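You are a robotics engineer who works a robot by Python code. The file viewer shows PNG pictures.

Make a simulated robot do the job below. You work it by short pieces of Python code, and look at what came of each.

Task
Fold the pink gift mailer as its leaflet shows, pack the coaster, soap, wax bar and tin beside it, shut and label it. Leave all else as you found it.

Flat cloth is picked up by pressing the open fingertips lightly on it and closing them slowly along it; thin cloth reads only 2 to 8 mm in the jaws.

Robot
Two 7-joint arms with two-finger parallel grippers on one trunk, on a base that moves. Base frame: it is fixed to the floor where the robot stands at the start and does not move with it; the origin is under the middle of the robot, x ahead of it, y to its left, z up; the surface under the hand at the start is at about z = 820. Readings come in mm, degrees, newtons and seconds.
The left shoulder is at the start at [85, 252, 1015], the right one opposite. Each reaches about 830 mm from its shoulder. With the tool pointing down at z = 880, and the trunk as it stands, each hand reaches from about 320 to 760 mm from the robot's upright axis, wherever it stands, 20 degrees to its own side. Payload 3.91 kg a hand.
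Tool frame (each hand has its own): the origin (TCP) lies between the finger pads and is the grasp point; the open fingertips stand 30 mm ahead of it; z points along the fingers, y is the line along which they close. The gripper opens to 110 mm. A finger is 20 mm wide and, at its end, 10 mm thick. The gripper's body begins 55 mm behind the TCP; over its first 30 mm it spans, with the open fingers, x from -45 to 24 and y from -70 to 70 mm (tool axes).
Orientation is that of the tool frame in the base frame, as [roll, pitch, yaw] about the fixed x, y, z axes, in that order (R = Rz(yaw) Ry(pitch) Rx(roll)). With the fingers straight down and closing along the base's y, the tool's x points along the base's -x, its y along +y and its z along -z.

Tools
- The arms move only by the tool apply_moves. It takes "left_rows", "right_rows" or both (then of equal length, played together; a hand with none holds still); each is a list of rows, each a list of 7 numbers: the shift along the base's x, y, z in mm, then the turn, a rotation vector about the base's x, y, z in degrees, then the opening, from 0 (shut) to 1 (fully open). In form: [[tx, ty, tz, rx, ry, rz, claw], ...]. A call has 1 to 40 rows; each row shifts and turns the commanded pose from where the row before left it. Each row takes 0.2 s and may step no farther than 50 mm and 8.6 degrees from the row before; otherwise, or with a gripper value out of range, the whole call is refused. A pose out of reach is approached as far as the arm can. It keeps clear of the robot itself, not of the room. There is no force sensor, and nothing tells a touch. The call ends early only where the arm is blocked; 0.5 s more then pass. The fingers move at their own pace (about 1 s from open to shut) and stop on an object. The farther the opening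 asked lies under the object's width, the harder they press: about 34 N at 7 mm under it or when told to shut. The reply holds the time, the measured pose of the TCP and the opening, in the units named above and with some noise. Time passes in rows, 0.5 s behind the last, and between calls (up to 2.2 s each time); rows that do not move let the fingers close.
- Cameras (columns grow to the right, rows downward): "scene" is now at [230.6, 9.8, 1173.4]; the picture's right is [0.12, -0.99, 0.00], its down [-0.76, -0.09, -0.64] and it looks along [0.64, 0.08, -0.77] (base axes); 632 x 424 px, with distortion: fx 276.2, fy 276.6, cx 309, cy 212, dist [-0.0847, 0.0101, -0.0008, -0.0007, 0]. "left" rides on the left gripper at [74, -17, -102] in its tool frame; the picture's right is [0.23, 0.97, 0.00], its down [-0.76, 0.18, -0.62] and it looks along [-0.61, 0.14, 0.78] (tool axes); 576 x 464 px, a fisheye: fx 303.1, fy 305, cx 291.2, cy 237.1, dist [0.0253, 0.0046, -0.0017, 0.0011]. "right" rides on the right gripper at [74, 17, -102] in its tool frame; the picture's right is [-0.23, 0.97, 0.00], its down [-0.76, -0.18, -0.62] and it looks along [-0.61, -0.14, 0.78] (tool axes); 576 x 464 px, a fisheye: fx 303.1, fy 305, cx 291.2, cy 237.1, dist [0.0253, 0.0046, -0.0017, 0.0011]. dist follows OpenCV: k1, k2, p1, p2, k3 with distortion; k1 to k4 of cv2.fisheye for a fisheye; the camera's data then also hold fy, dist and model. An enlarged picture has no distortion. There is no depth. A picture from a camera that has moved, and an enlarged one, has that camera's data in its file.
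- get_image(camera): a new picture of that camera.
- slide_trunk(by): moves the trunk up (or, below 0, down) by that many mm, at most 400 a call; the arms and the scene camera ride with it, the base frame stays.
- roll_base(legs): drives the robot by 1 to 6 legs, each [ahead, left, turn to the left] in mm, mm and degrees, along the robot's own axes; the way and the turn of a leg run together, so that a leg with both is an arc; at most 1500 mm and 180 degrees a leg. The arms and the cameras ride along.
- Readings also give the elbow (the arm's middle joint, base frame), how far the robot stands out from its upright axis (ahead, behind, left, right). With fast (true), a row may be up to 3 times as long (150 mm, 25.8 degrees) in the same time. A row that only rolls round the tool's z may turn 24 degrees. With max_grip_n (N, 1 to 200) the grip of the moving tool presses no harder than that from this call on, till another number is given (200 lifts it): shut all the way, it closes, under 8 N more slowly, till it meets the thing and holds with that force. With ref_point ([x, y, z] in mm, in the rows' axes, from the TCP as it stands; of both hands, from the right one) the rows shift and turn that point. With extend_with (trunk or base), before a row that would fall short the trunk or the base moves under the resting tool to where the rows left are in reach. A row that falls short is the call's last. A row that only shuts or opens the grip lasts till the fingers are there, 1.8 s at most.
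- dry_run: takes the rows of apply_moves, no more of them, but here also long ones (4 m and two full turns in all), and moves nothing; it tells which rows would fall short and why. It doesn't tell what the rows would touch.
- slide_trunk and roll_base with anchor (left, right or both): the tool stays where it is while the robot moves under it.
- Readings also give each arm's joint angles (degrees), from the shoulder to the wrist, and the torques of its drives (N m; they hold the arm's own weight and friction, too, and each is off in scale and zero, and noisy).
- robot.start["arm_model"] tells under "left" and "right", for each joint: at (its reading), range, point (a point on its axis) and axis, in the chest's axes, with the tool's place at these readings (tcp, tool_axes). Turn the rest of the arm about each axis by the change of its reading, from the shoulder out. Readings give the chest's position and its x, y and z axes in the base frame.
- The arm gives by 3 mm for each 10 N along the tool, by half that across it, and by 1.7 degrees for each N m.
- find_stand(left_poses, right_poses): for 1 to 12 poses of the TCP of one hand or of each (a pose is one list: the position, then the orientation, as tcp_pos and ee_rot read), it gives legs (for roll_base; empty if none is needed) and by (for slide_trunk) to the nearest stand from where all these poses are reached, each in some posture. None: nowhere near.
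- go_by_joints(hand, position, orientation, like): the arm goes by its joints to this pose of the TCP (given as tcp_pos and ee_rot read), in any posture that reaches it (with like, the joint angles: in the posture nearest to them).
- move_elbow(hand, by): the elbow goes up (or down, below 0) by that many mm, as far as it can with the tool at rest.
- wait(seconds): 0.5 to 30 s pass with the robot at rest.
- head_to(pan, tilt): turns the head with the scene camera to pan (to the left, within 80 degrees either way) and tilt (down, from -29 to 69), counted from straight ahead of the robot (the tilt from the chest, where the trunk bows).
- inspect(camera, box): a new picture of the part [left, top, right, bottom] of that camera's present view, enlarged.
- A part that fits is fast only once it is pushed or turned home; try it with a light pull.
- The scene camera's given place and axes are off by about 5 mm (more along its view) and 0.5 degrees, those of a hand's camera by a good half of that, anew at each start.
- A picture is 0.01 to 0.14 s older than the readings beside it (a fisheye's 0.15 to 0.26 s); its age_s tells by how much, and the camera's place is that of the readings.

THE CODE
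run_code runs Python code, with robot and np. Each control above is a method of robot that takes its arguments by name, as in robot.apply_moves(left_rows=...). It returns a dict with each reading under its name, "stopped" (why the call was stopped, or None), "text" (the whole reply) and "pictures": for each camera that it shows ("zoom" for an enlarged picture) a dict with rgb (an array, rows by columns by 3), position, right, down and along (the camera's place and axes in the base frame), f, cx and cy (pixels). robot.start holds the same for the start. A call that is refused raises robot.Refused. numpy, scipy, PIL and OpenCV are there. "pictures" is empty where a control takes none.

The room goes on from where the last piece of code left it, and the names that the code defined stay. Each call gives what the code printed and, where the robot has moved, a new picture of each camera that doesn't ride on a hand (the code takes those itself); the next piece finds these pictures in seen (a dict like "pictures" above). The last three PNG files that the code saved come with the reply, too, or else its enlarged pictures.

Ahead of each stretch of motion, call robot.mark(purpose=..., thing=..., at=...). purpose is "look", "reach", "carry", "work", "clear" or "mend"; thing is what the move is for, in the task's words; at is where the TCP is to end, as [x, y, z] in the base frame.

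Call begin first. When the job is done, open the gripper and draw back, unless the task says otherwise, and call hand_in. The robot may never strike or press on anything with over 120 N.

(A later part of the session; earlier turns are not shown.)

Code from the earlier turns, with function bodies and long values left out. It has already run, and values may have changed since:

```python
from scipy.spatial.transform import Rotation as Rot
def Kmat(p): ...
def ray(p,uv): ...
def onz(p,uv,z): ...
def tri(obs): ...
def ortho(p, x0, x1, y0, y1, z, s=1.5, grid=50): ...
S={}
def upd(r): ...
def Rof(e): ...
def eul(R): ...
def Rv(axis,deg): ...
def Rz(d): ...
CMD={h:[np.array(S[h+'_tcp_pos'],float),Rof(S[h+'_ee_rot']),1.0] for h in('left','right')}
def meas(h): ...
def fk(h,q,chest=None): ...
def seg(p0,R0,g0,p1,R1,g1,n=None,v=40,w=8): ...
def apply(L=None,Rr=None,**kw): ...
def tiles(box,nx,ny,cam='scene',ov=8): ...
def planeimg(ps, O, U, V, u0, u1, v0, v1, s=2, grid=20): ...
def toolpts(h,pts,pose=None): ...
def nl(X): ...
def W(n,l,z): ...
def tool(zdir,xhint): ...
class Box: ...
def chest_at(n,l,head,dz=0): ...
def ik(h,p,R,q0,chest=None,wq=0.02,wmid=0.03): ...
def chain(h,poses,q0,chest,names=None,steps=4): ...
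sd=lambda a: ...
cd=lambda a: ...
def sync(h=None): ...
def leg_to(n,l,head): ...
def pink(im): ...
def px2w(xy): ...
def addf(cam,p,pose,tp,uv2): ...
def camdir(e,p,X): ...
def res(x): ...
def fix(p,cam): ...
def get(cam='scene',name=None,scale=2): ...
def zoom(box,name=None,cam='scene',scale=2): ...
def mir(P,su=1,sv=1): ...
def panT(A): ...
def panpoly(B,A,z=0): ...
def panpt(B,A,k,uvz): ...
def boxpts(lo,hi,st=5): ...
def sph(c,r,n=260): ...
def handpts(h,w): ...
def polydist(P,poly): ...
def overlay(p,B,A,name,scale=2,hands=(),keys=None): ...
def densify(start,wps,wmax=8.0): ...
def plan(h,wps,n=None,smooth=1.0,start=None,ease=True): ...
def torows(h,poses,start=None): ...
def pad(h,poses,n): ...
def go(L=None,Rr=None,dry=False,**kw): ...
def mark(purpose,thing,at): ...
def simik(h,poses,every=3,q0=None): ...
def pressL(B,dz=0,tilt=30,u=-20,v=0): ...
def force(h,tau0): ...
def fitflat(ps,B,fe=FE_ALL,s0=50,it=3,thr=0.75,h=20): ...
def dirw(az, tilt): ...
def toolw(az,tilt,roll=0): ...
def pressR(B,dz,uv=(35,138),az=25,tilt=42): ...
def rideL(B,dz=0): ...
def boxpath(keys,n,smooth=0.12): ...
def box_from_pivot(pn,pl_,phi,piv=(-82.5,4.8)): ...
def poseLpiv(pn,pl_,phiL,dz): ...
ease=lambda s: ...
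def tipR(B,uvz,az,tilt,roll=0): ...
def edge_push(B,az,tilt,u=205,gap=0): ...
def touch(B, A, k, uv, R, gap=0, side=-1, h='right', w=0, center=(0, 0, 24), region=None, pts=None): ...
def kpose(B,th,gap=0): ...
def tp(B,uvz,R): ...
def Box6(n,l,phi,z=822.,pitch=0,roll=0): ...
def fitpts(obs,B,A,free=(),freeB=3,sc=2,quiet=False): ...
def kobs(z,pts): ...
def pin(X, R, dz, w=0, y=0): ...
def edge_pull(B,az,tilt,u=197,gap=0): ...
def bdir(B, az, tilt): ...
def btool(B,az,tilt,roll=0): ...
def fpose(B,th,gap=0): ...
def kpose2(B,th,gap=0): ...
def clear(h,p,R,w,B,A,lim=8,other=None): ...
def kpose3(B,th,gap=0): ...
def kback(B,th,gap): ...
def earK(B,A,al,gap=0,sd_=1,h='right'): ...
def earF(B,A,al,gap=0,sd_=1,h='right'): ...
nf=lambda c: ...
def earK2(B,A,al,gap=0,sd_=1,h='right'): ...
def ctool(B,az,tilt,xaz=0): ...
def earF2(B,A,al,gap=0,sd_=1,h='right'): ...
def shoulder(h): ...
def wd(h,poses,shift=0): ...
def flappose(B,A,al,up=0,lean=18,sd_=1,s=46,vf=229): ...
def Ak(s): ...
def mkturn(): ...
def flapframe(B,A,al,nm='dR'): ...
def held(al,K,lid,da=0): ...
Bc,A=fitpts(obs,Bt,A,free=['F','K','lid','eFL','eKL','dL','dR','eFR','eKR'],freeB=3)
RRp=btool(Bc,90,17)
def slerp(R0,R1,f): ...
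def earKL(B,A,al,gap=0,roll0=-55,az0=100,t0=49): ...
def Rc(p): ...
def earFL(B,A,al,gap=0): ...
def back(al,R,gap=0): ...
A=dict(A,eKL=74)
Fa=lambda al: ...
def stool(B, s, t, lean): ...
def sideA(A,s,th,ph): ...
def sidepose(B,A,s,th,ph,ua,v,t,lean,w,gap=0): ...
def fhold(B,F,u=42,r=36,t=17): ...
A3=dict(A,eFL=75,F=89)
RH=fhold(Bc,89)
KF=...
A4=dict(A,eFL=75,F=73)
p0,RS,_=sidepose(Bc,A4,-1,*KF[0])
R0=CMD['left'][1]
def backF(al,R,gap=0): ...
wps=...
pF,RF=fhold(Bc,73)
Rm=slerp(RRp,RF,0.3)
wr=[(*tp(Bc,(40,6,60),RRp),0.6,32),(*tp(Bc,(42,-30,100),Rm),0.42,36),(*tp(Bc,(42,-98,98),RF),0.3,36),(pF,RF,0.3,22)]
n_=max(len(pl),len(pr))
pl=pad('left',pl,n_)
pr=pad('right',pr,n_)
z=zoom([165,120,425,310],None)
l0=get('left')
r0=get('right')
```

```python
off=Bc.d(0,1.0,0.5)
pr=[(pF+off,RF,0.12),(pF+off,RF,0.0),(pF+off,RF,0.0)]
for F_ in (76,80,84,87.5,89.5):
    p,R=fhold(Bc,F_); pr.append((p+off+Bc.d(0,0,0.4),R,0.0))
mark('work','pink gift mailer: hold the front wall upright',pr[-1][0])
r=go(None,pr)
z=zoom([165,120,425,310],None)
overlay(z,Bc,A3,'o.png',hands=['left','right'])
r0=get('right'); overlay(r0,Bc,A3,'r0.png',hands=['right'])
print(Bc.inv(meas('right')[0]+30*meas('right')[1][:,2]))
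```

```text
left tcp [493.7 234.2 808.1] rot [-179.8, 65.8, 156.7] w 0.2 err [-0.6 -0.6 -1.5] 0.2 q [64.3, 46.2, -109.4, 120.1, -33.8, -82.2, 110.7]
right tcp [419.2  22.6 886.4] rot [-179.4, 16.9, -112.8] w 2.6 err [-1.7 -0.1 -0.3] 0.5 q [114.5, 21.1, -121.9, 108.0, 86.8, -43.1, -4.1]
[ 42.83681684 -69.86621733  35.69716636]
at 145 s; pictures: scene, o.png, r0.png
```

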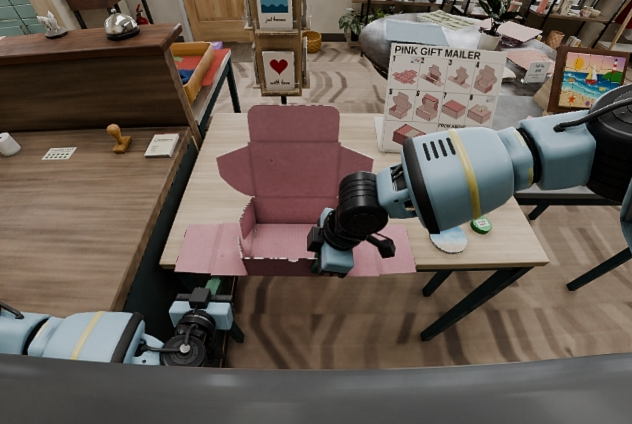

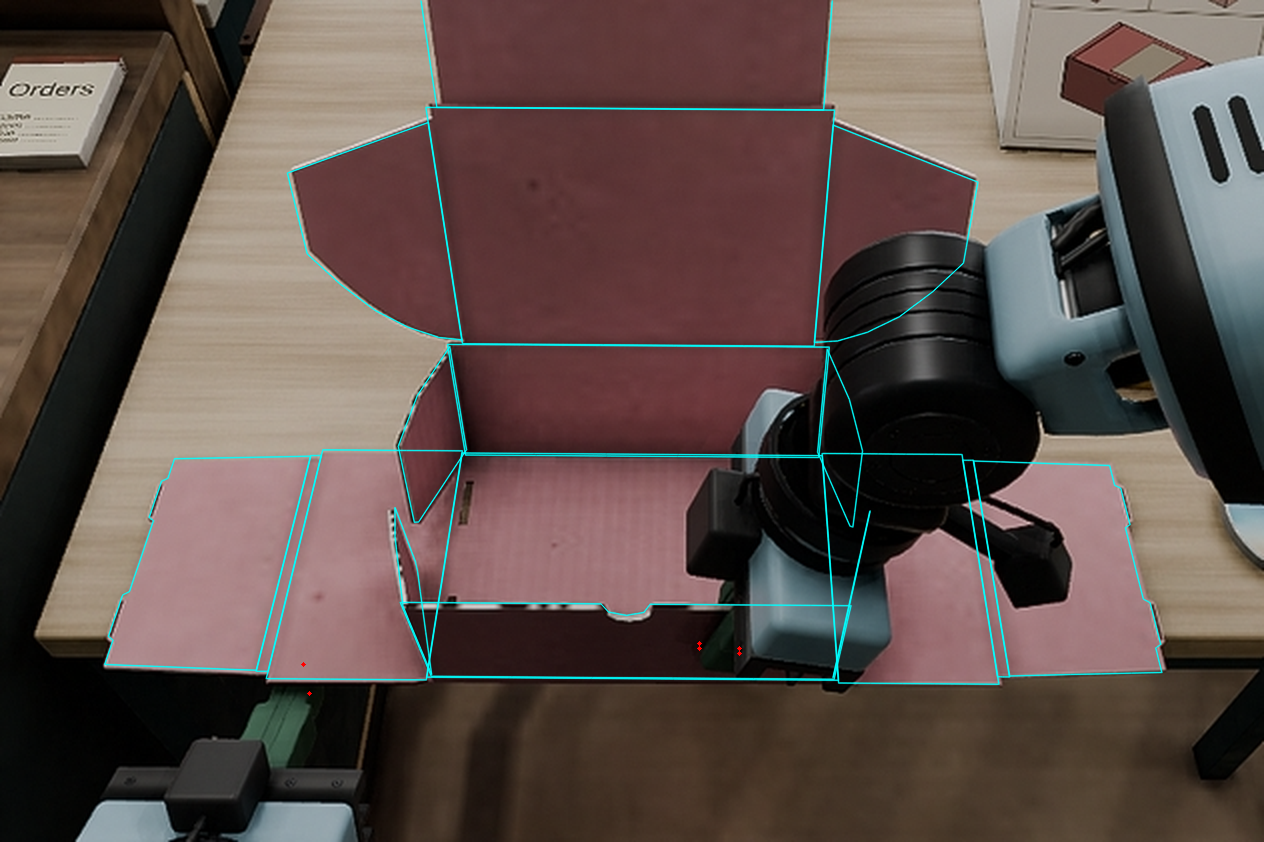

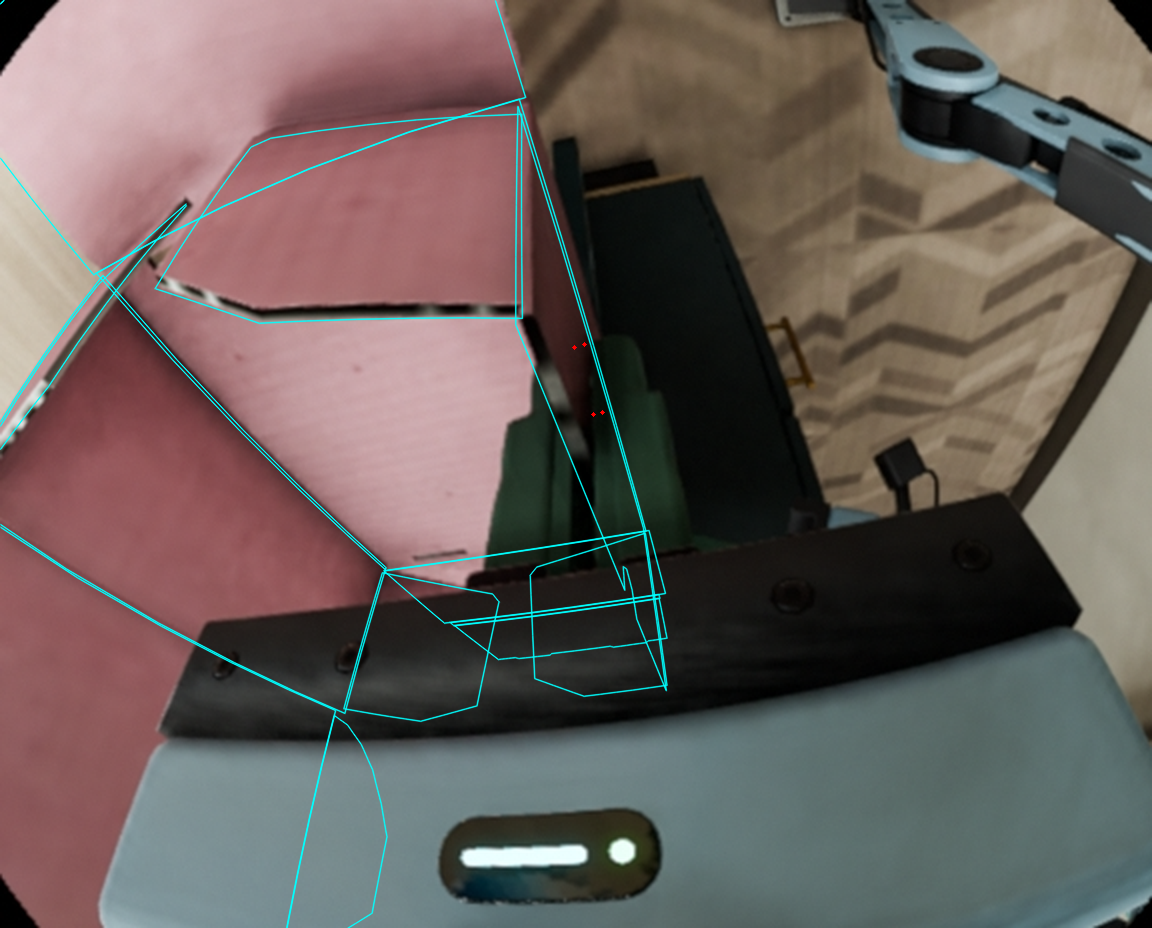

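```python
Bc=Box(Bc.n-0.8,Bc.l,Bc.phi); A3=dict(A3,K=77,eFL=74,F=88.5)
sp=[14,14,14,15,16,17]
wps=[(*sidepose(Bc,A3,-1,0,0,168,-60,66,0,0,0),10)]+[(*sidepose(Bc,A3,-1,*kf),v) for kf,v in zip(KF[1:5],sp)]+[(*sidepose(Bc,A3,-1,84,0,182,-33,43,17,0,0),14)]
pl=plan('left',wps,smooth=0.7)
for i,a in enumerate(pl): print(i,Bc.inv(a[0]+30*a[1][:,2]).round(0),{k:v for k,v in clear('left',a[0],a[1],0,Bc,A3,lim=8).items() if k[-2:] not in('oL','iL','rL')})
t=robot.dry_run(left_rows=torows('left',pl))['text']; print(t)
if 'every row' in t:
    mark('work','pink gift mailer: raise the left side wall',pl[-1][0])
    r=go(pl)
    z=zoom([165,120,425,310],None)
    overlay(z,Bc,sideA(A3,-1,84,0),'o.png',hands=['left','right'])
    l0=get('left'); overlay(l0,Bc,sideA(A3,-1,84,0),'l0.png',hands=['left'])
```

```text
0 [-173.  -58.  -21.] {'f+:table': 6.2, 'f-:table': 6.3}
1 [-176.  -58.  -10.] {'f+:table': 6.5, 'f-:table': 6.6}
2 [-178.  -57.    3.] {}
3 [-178.  -54.   15.] {}
4 [-175.  -50.   26.] {}
5 [-170.  -47.   37.] {}
6 [-162.  -43.   47.] {}
7 [-151.  -40.   56.] {}
8 [-140.  -37.   64.] {}
9 [-129.  -33.   71.] {'f-:eFL': 6.0}
10 [-124.  -32.   73.] {'f-:eFL': 1.0}
every row is in reach
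left tcp [505.2 184.2 913.4] rot [-158.0, 40.8, 171.3] w 0.2 err [-2.   1.7 -2.6] 0.5 q [82.1, 51.2, -96.4, 133.9, 14.3, -69.5, 103.1]
right tcp [424.5  20.3 892.7] rot [-178.7, 18.3, -114.5] w 2.7 err [ 3.6 -2.4  6. ] 2.1 q [114.7, 21.9, -121.6, 108.4, 85.5, -42.1, -2.0]
at 147 s; pictures: scene, o.png, l0.png
```

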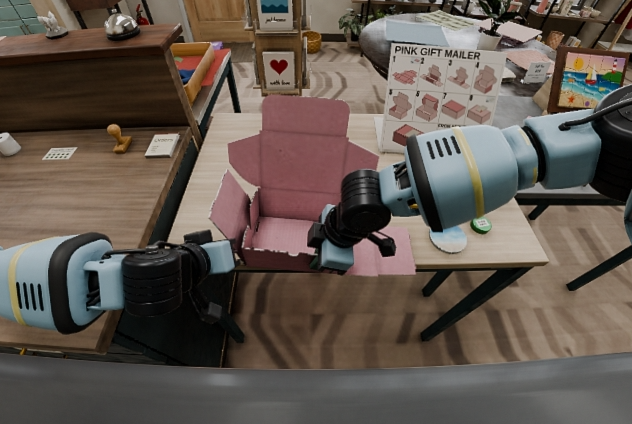

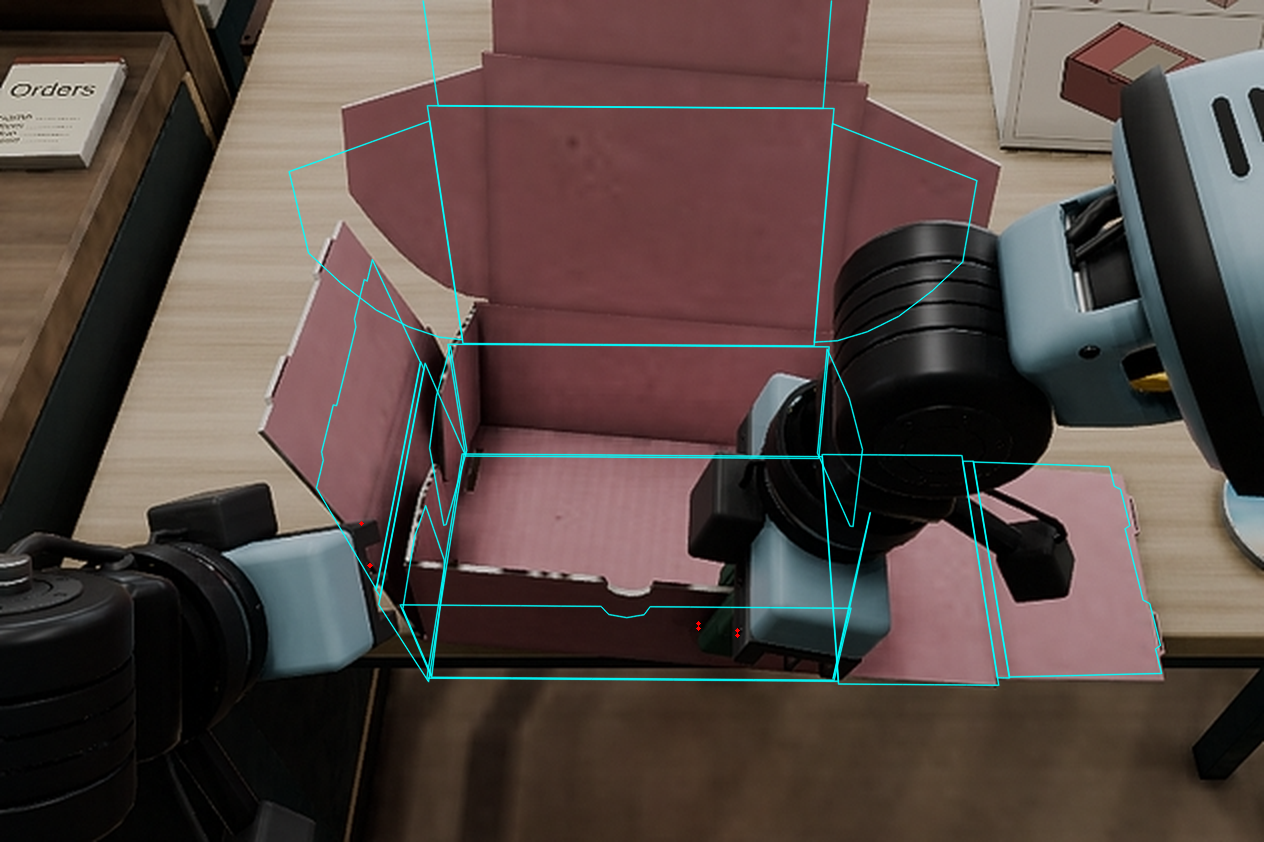

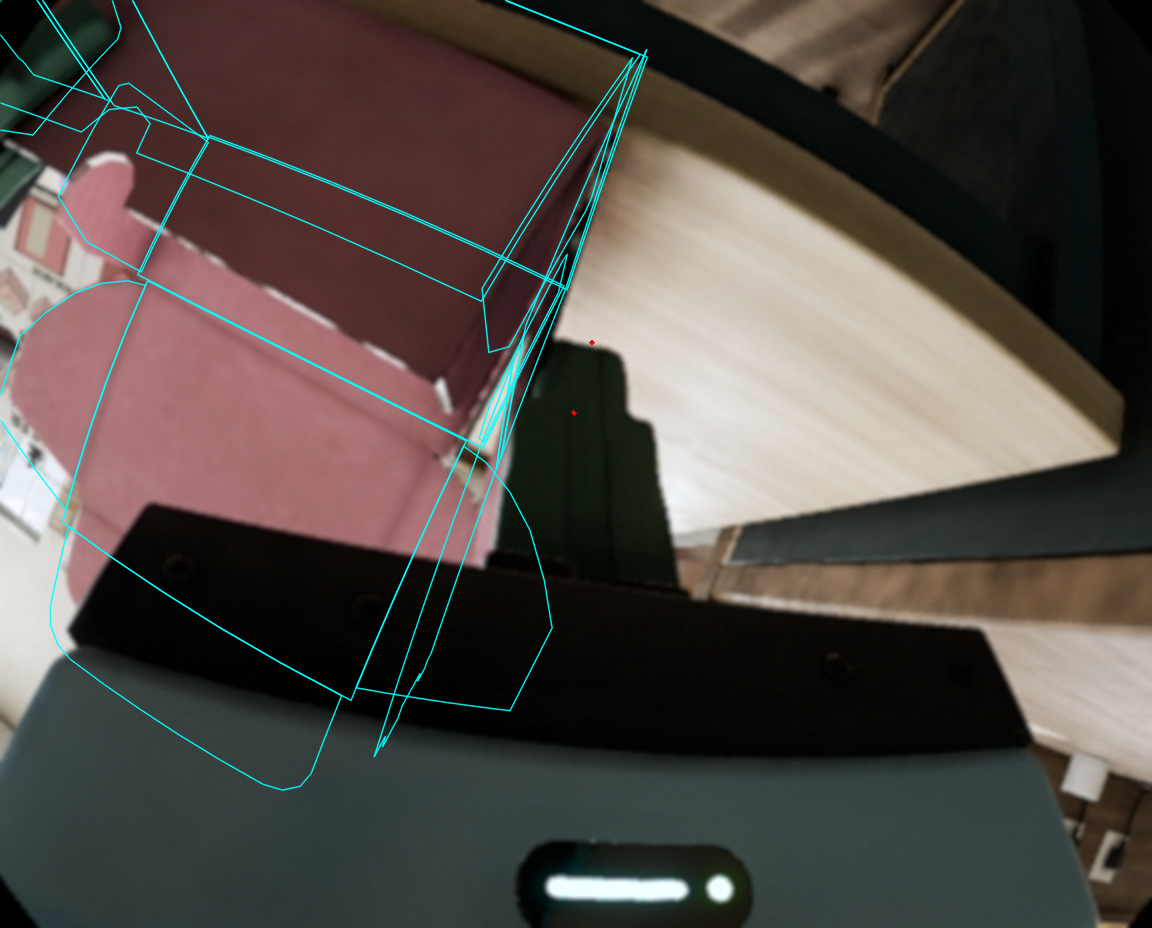

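```python
z=zoom([180,85,400,290],'z.png')
r0=get('right','r0.png'); l0=get('left','l0.png')
print(S['left_joint torques'],S['right_joint torques'])
```

```text
[15.56, -0.6, 10.38, 4.73, -1.87, 1.06, 0.17] [11.86, -2.47, 3.89, 3.84, 0.61, -0.45, -0.98]
at 147 s; pictures: z.png, r0.png, l0.png
```

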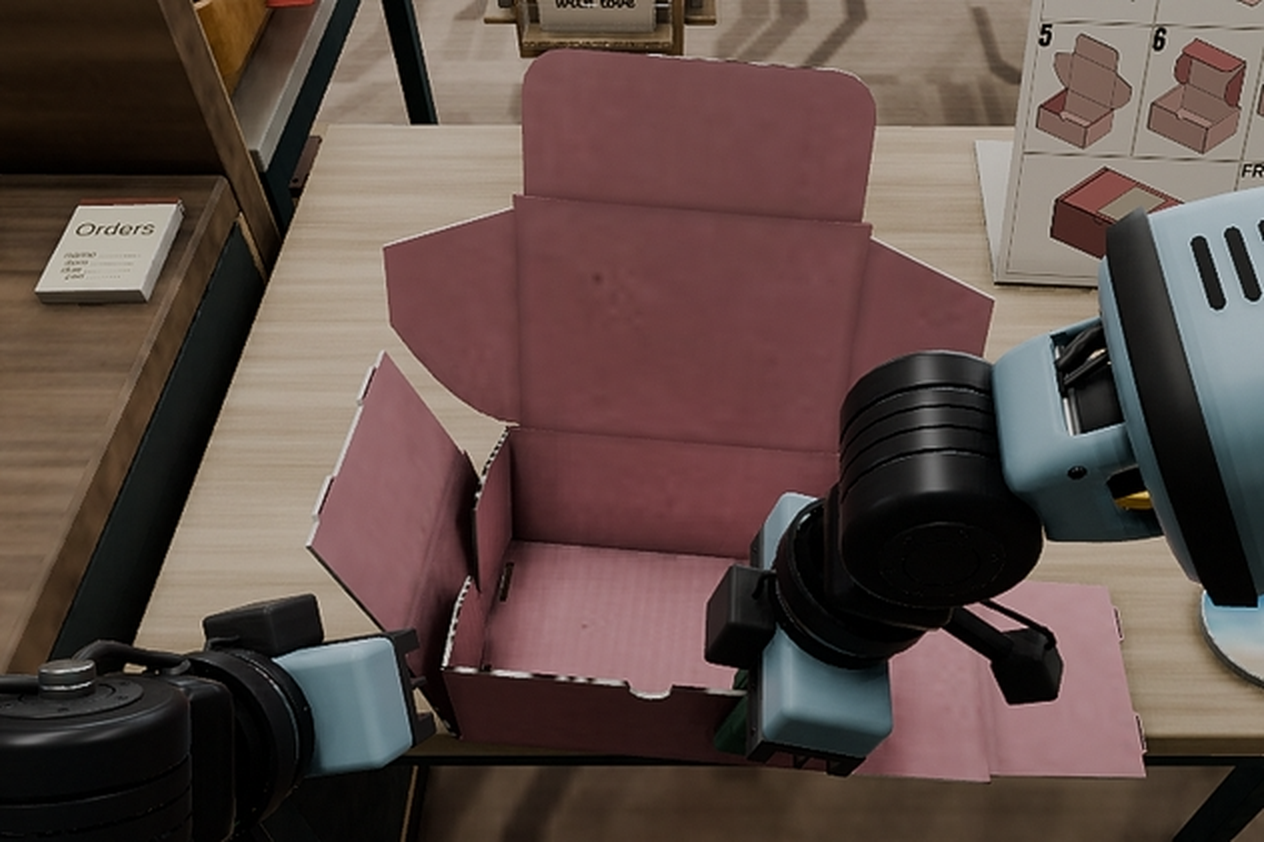

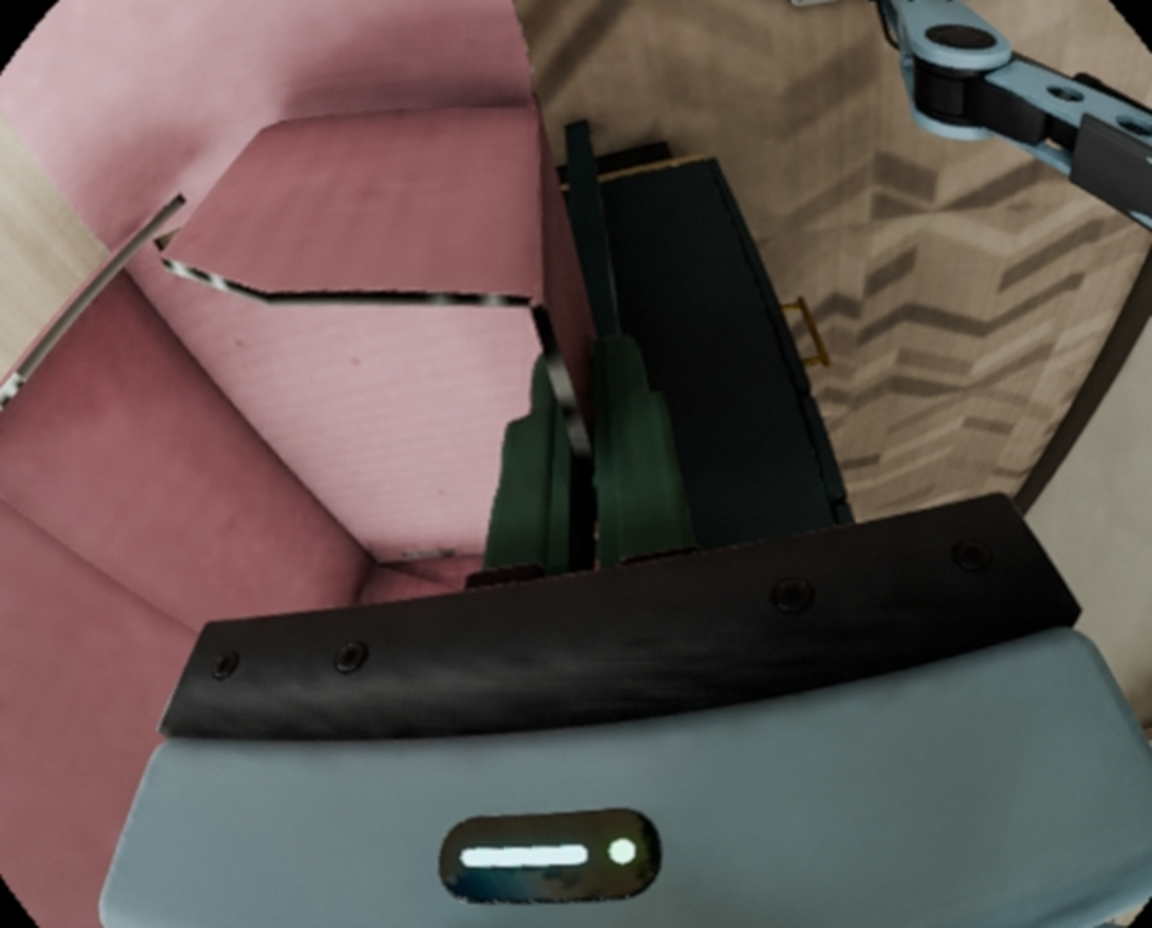

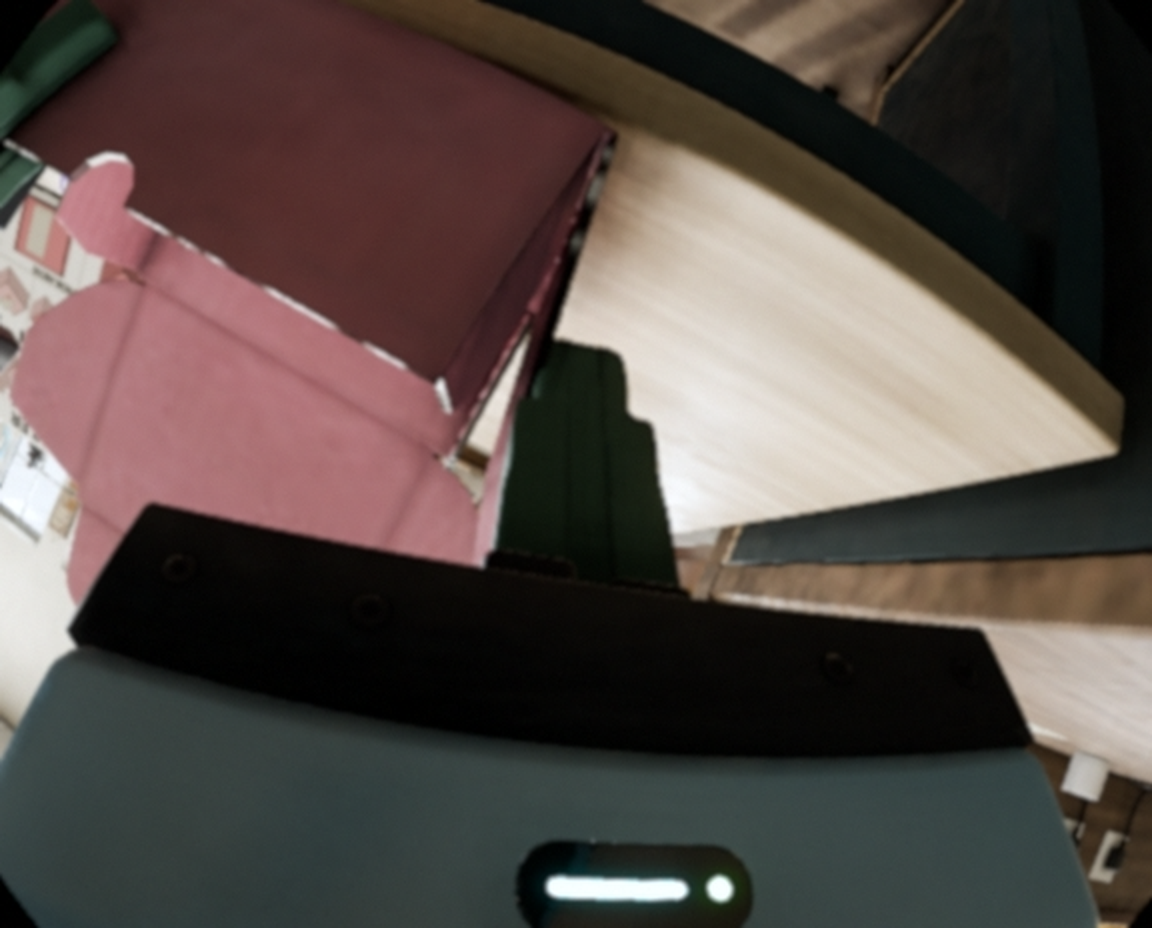

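```python
obs=kobs(z,[('iL',(-266,-63.5),(307,544)),('iL',(-266,63.5),(384,352)),('oL',(-183,70.5),(466,451)),('F',(-101,-148,-1),(444,668)),('base',(-101,-69,-2),(457,738)),('base',(-101,68),(512,541)),
 ('base',(-96.7,36),(505,581)),('K',(-101,148),(507,427)),('lid',(-93,283.5),(513,195)),('lid',(93,283.5),(872,224)),('dL',(-162.5,251),(383,247)),('dR',(162.5,251),(995,300)),
 ('iR',(266,-63.5),(1145,776)),('iR',(266,63.5),(1108,587)),('oR',(183,-70.5),(990,782)),('eFL',(-165,-130),(469,578))])
obs+=kobs(l0,[('base',(-102,-69,-2),(613,132)),('F',(-101,-148,-1),(440,380)),('F',(0,-137),(112,155))])
obs+=kobs(r0,[('F',(101,-148,-1),(539,308)),('base',(-101,68),(376,563)),('base',(101,68),(128,272))])
B6,A6=fitpts(obs,Bc,dict(A3,oL=65,rL=0,iL=0,oR=0),free=['F','K','lid','oL','iL','oR','eFL','dL','dR'],freeB=6)
overlay(z,B6,A6,'o.png',hands=['left','right']); overlay(l0,B6,A6,'l0.png',hands=['left'])
pm,Rm=meas('left'); print('L tip in box',B6.inv(pm+30*Rm[:,2]).round(1),clear('left',pm,Rm,0,B6,A6,lim=8))
for c in [(-103,-69),(-103,69),(103,-69),(103,69)]: print(c,Bc.inv(B6.p(*c,0)).round(1))
```

```text
Box(456.1,231.6,3.90,828.9) pitch -2.0 roll 2.7 {'K': 71.0, 'lid': 1.7, 'F': 86.0, 'eFL': 88.0, 'eFR': 75.0, 'eKR': 77.5, 'eKL': 74.0, 'dR': 5.6, 'dL': 2.4, 'oL': 78.0, 'rL': 0.0, 'iL': -11.5, 'oR': 3.1} res [0.4 1.7 1.4 1.7 3.4 1.8 1.3 0.9 0.5 0.6 0.5 0.6 0.9 0.6 1.  0.2 2.1 0.3
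 2.9 0.6 1.1 8.6]
L tip in box [-127.1  -52.1   55.7] {'f-:oL': 0.0, 'f-:rL': 0.0, 'f-:iL': 0.0}
(-103, -69) [-104.3  -54.2   14.2]
(-103, 69) [-96.4  83.4   9.3]
(103, -69) [101.1 -66.3   4.5]
(103, 69) [109.   71.4  -0.4]
at 147 s; pictures: o.png, l0.png
```

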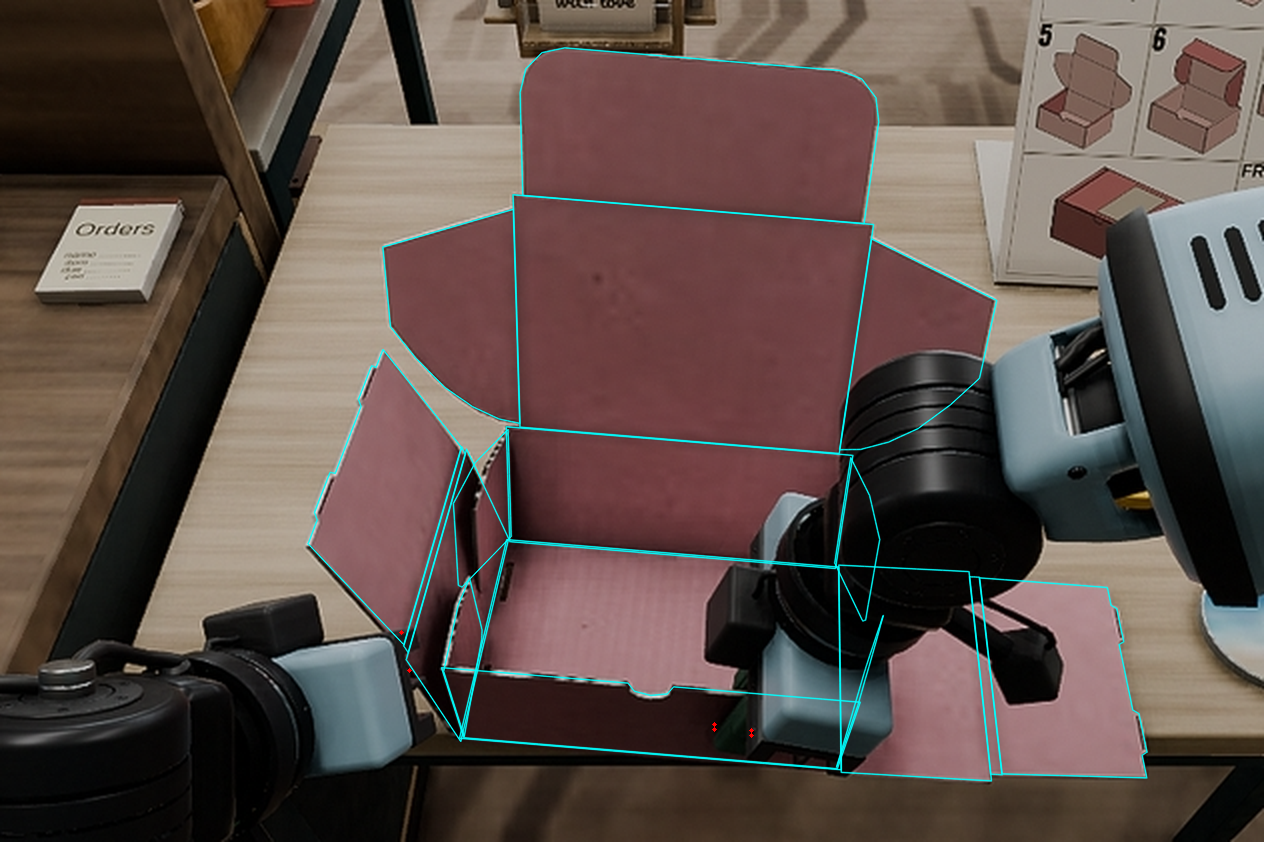

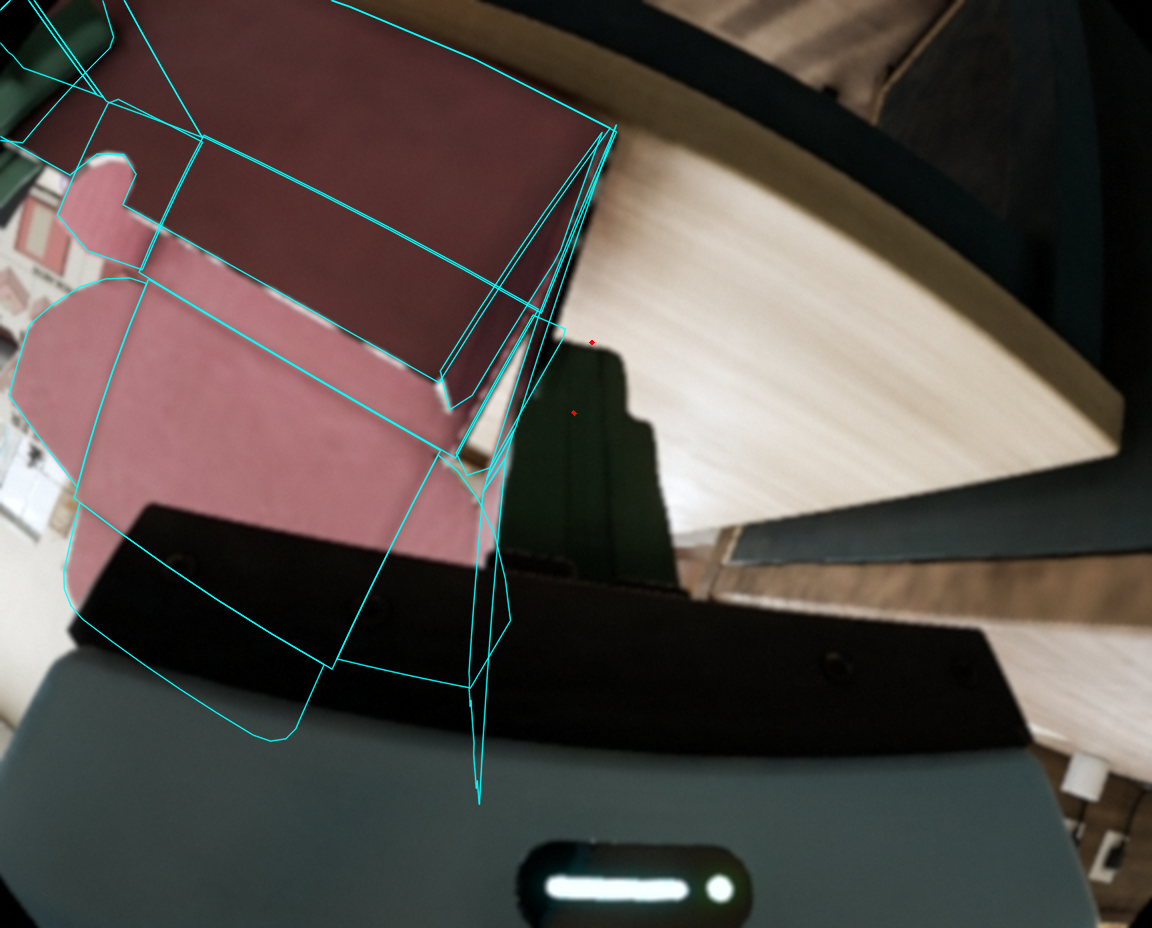

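```python
A3=dict(A3,K=73)
wps=[(*tp(Bc,(-150,-40,66),stool(Bc,-1,38,32)),0,16),(*tp(Bc,(-184,-22,86),stool(Bc,-1,26,50)),0,20),(*sidepose(Bc,A3,-1,60,-3,235,-6,16,58,0),18)]
pl=plan('left',wps,smooth=0.8)
for i,a in enumerate(pl):
    t_=Bc.inv(a[0]+30*a[1][:,2]); 
    ths=[th for th in range(85,30,-2) if min([v for k,v in clear('left',a[0],a[1],0,Bc,sideA(A3,-1,th,0),lim=3).items() if k[-2:] in('oL','iL','rL')]+[9])>0.5 and (t_[0]+103)*np.sin(np.radians(th))+t_[2]*np.cos(np.radians(th))<0]
    print(i,t_.round(0),'wall can be at',ths[-1:] , {k:v for k,v in clear('left',a[0],a[1],0,Bc,sideA(A3,-1,55,0),lim=15).items() if k[-2:] not in('oL','iL','rL')},wd('left',[a]))
print(robot.dry_run(left_rows=torows('left',pl))['text']); q=simik('left',pl)
```

```text
0 [-128.  -33.   72.] wall can be at [83] {'f-:eFL': 11.7} [307]
1 [-139.  -37.   69.] wall can be at [73] {} [309]
2 [-151.  -38.   68.] wall can be at [65] {} [318]
3 [-164.  -33.   74.] wall can be at [59] {} [337]
4 [-176.  -26.   81.] wall can be at [55] {} [362]
5 [-181.  -18.   89.] wall can be at [55] {} [391]
6 [-179.   -9.   98.] wall can be at [59] {} [419]
7 [-177.   -5.  101.] wall can be at [61] {} [431]
every row is in reach
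0 [ 80.  54. -93. 134.  15. -65. 102.] err 0.0 0.0 elbow [ 204.  716. 1099.] wrist [ 269.  419. 1047.]
3 [ 77.  69. -88. 128.  35. -30.  92.] err 0.0 0.0 elbow [ 138.  765. 1129.] wrist [ 298.  517. 1038.]
6 [ 67.  68. -71. 109. 118. -31.  19.] err 0.0 0.0 elbow [ 132.  763. 1115.] wrist [ 374.  587. 1036.]
7 [ 65.  66. -66. 107. 122. -36.  16.] err 0.0 0.0 elbow [ 136.  759. 1106.] wrist [ 385.  591. 1035.]
at 147 s; pictures: scene
```

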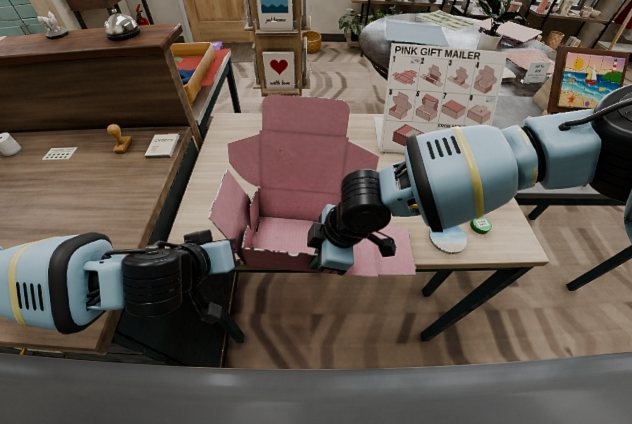

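```python
mark('work','pink gift mailer: left side wall, fingertip up to the inner wall',pl[-1][0])
r=go(pl)
z=zoom([180,85,400,290],'z.png')
overlay(z,Bc,sideA(A3,-1,60,-3),'o.png',hands=['left','right'])
l0=get('left'); overlay(l0,Bc,sideA(A3,-1,60,-3),'l0.png',hands=['left'])
r0=get('right')
```

```text
left tcp [570.2 232.7 936.7] rot [-120.8, 8.5, 170.1] w 0.2 err [-0.7 -0.2 -1.6] 0.3 q [39.3, 54.7, -30.1, 106.6, 102.6, -52.6, 24.8]
right tcp [419.5  21.9 888.5] rot [-179.5, 16.7, -112.9] w 2.9 err [-1.4 -0.8  1.8] 0.5 q [114.6, 20.9, -121.7, 107.8, 87.2, -43.5, -4.3]
at 151 s; pictures: scene, z.png, o.png, l0.png
```

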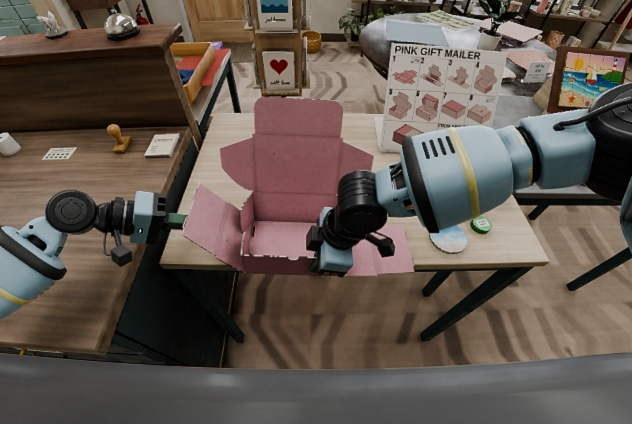

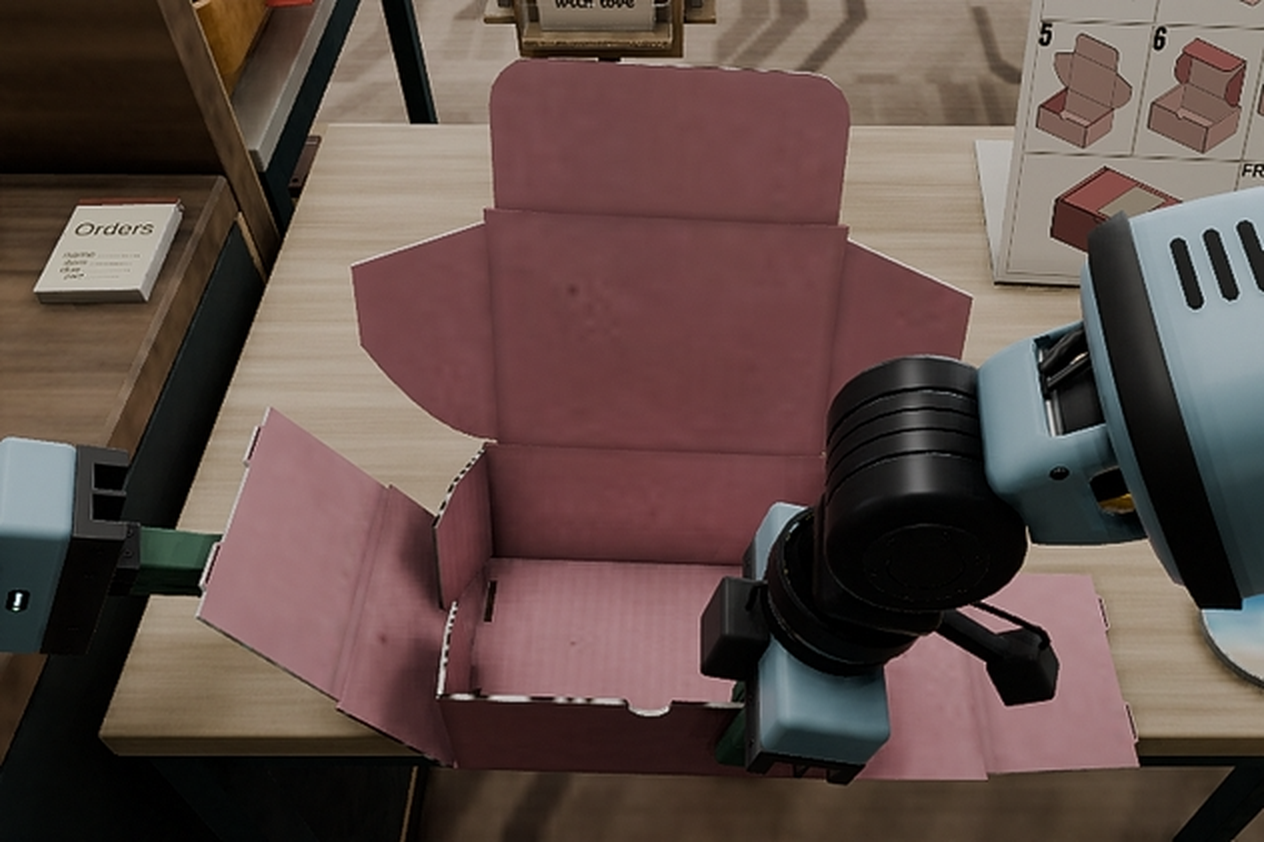

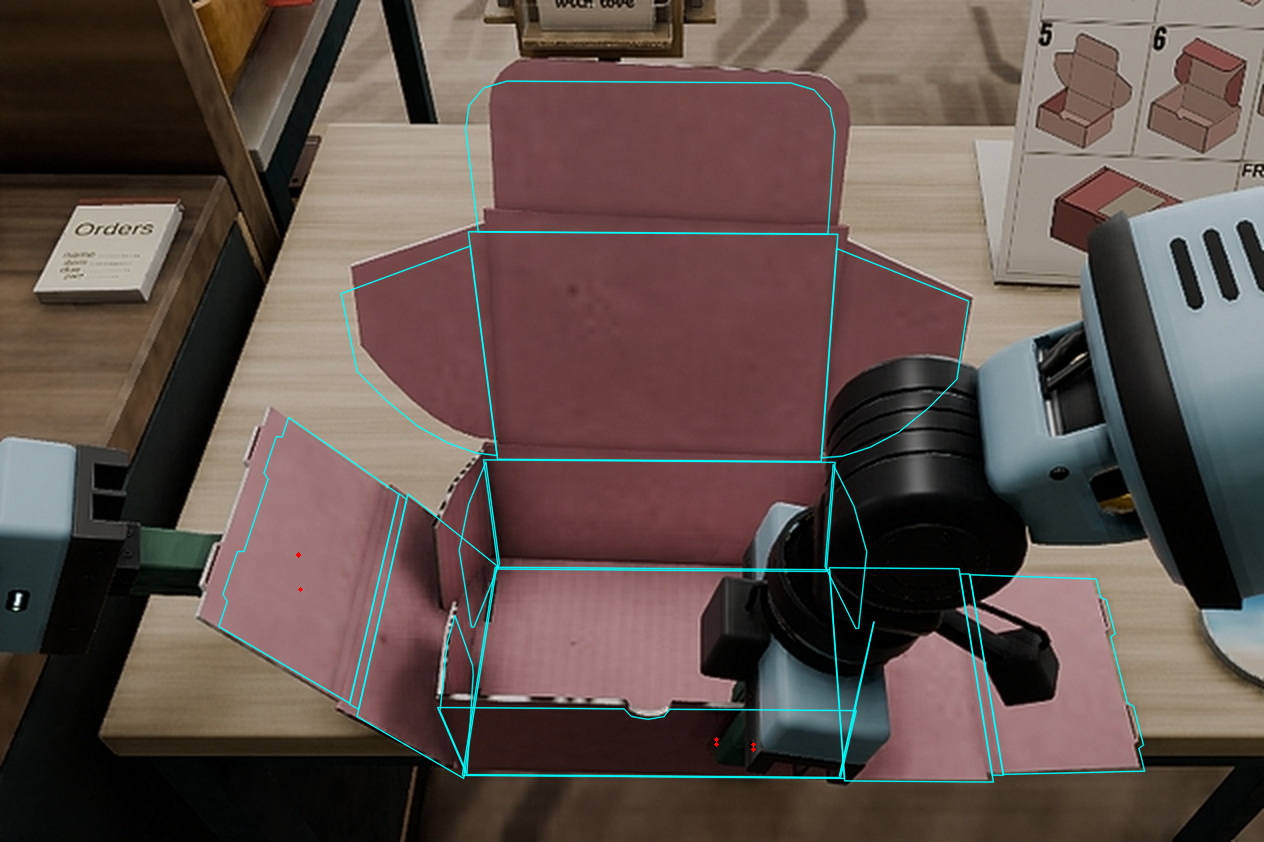

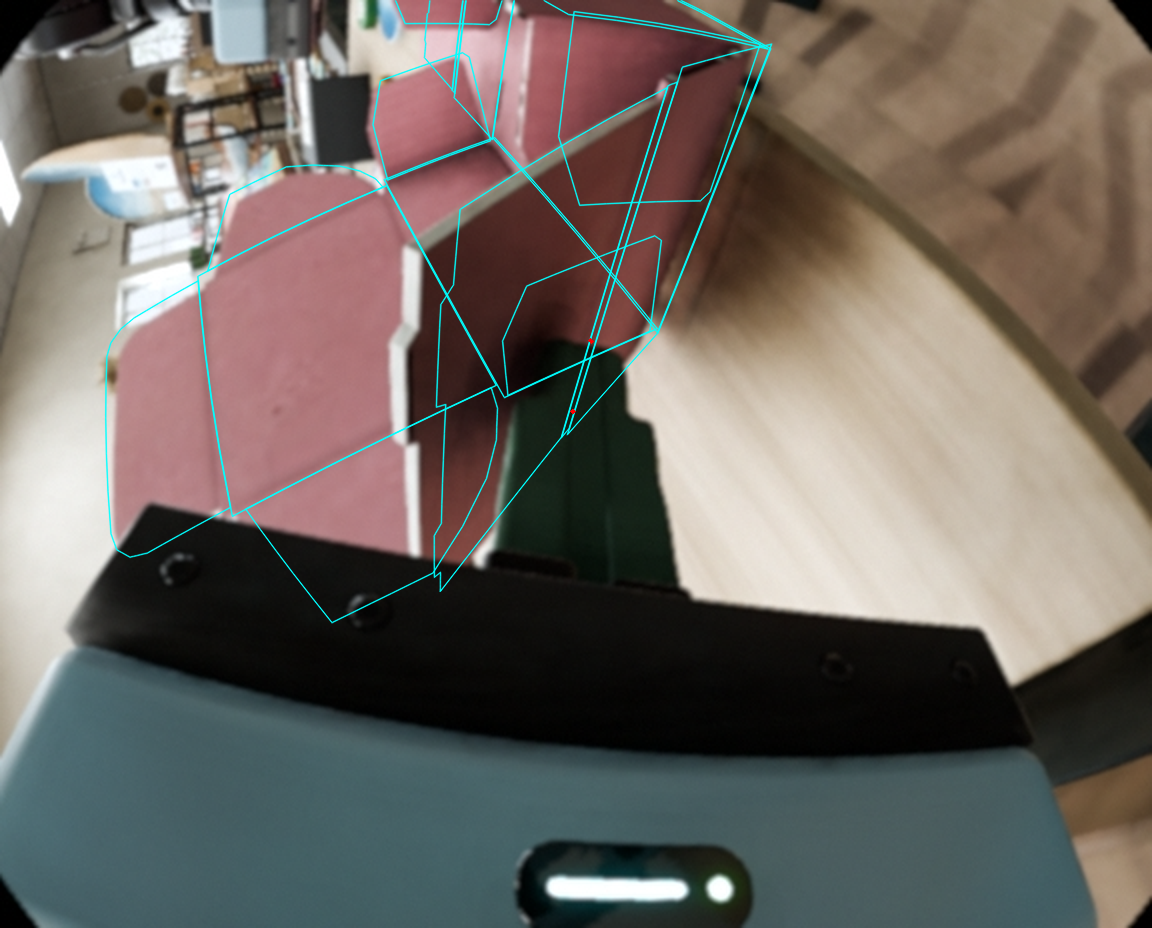

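```python
obs=kobs(z,[('iL',(-266,-63.5),(197,617)),('iL',(-266,63.5),(270,407)),('oL',(-183,70.5),(389,485)),('oL',(-183,-70.5),(336,710)),('F',(-101,-148,-1),(437,697)),('base',(-101,-69,-2),(455,766)),('base',(-101,68),(492,558)),
 ('base',(-96.7,36),(490,600)),('K',(-101,148),(484,444)),('lid',(-93,283.5),(484,209)),('lid',(93,283.5),(848,227)),('dL',(-162.5,251),(351,266)),('dR',(162.5,251),(972,298)),
 ('iR',(266,-63.5),(1138,766)),('iR',(266,63.5),(1091,576)),('oR',(183,-70.5),(987,779)),('eFL',(-165,-130),(455,601)),('eKL',(-165,130),(434,525)),('eKL',(-165,76),(441,608))])
obs+=kobs(l0,[('iL',(-266,-63.5,-1),(415,250)),('base',(-102,-69,-2),(757,45))])
B6,A6=fitpts(obs,Bc,dict(A3,oL=60,rL=0,iL=0,oR=0),free=['F','K','lid','oL','iL','oR','eFL','eKL','dL','dR'],freeB=6)
overlay(z,B6,A6,'o.png',hands=['left','right']); overlay(l0,B6,A6,'l0.png',hands=['left'])
pm,Rm=meas('left'); print('L tip in box',B6.inv(pm+30*Rm[:,2]).round(1),clear('left',pm,Rm,0,B6,A6,lim=8))
for c in [(-103,-69),(-103,69),(103,-69),(103,69)]: print(c,Bc.inv(B6.p(*c,0)).round(1))
Rk,tk=panT(A6)['iL']; print('contact on inner wall',(B6.inv(pm+Rm@[0,-10,30])-tk)@Rk)
```

```text
Box(448.0,237.2,0.40,826.8) pitch -0.2 roll 3.1 {'K': 69.9, 'lid': 0.9, 'F': 88.9, 'eFL': 86.9, 'eFR': 75.0, 'eKR': 77.5, 'eKL': 73.5, 'dR': 4.8, 'dL': 2.4, 'oL': 52.2, 'rL': 0.0, 'iL': 3.5, 'oR': 3.9} res [0.7 0.5 0.3 0.8 0.5 1.6 1.3 1.4 0.6 0.3 0.7 0.1 0.8 0.5 0.8 0.  1.2 0.2
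 0.4 0.9 0.7]
L tip in box [-178.6   -6.2   85.1] {'f+:iL': 6.7, 'f-:iL': 0.0}
(-103, -69) [-105.7  -68.9   10.7]
(-103, 69) [-106.2   69.1   10.2]
(103, -69) [100.  -68.1  -0.6]
(103, 69) [99.5 69.9 -1.1]
contact on inner wall [-221.31163666   -6.24847745   -0.72286609]
at 151 s; pictures: o.png, l0.png
```

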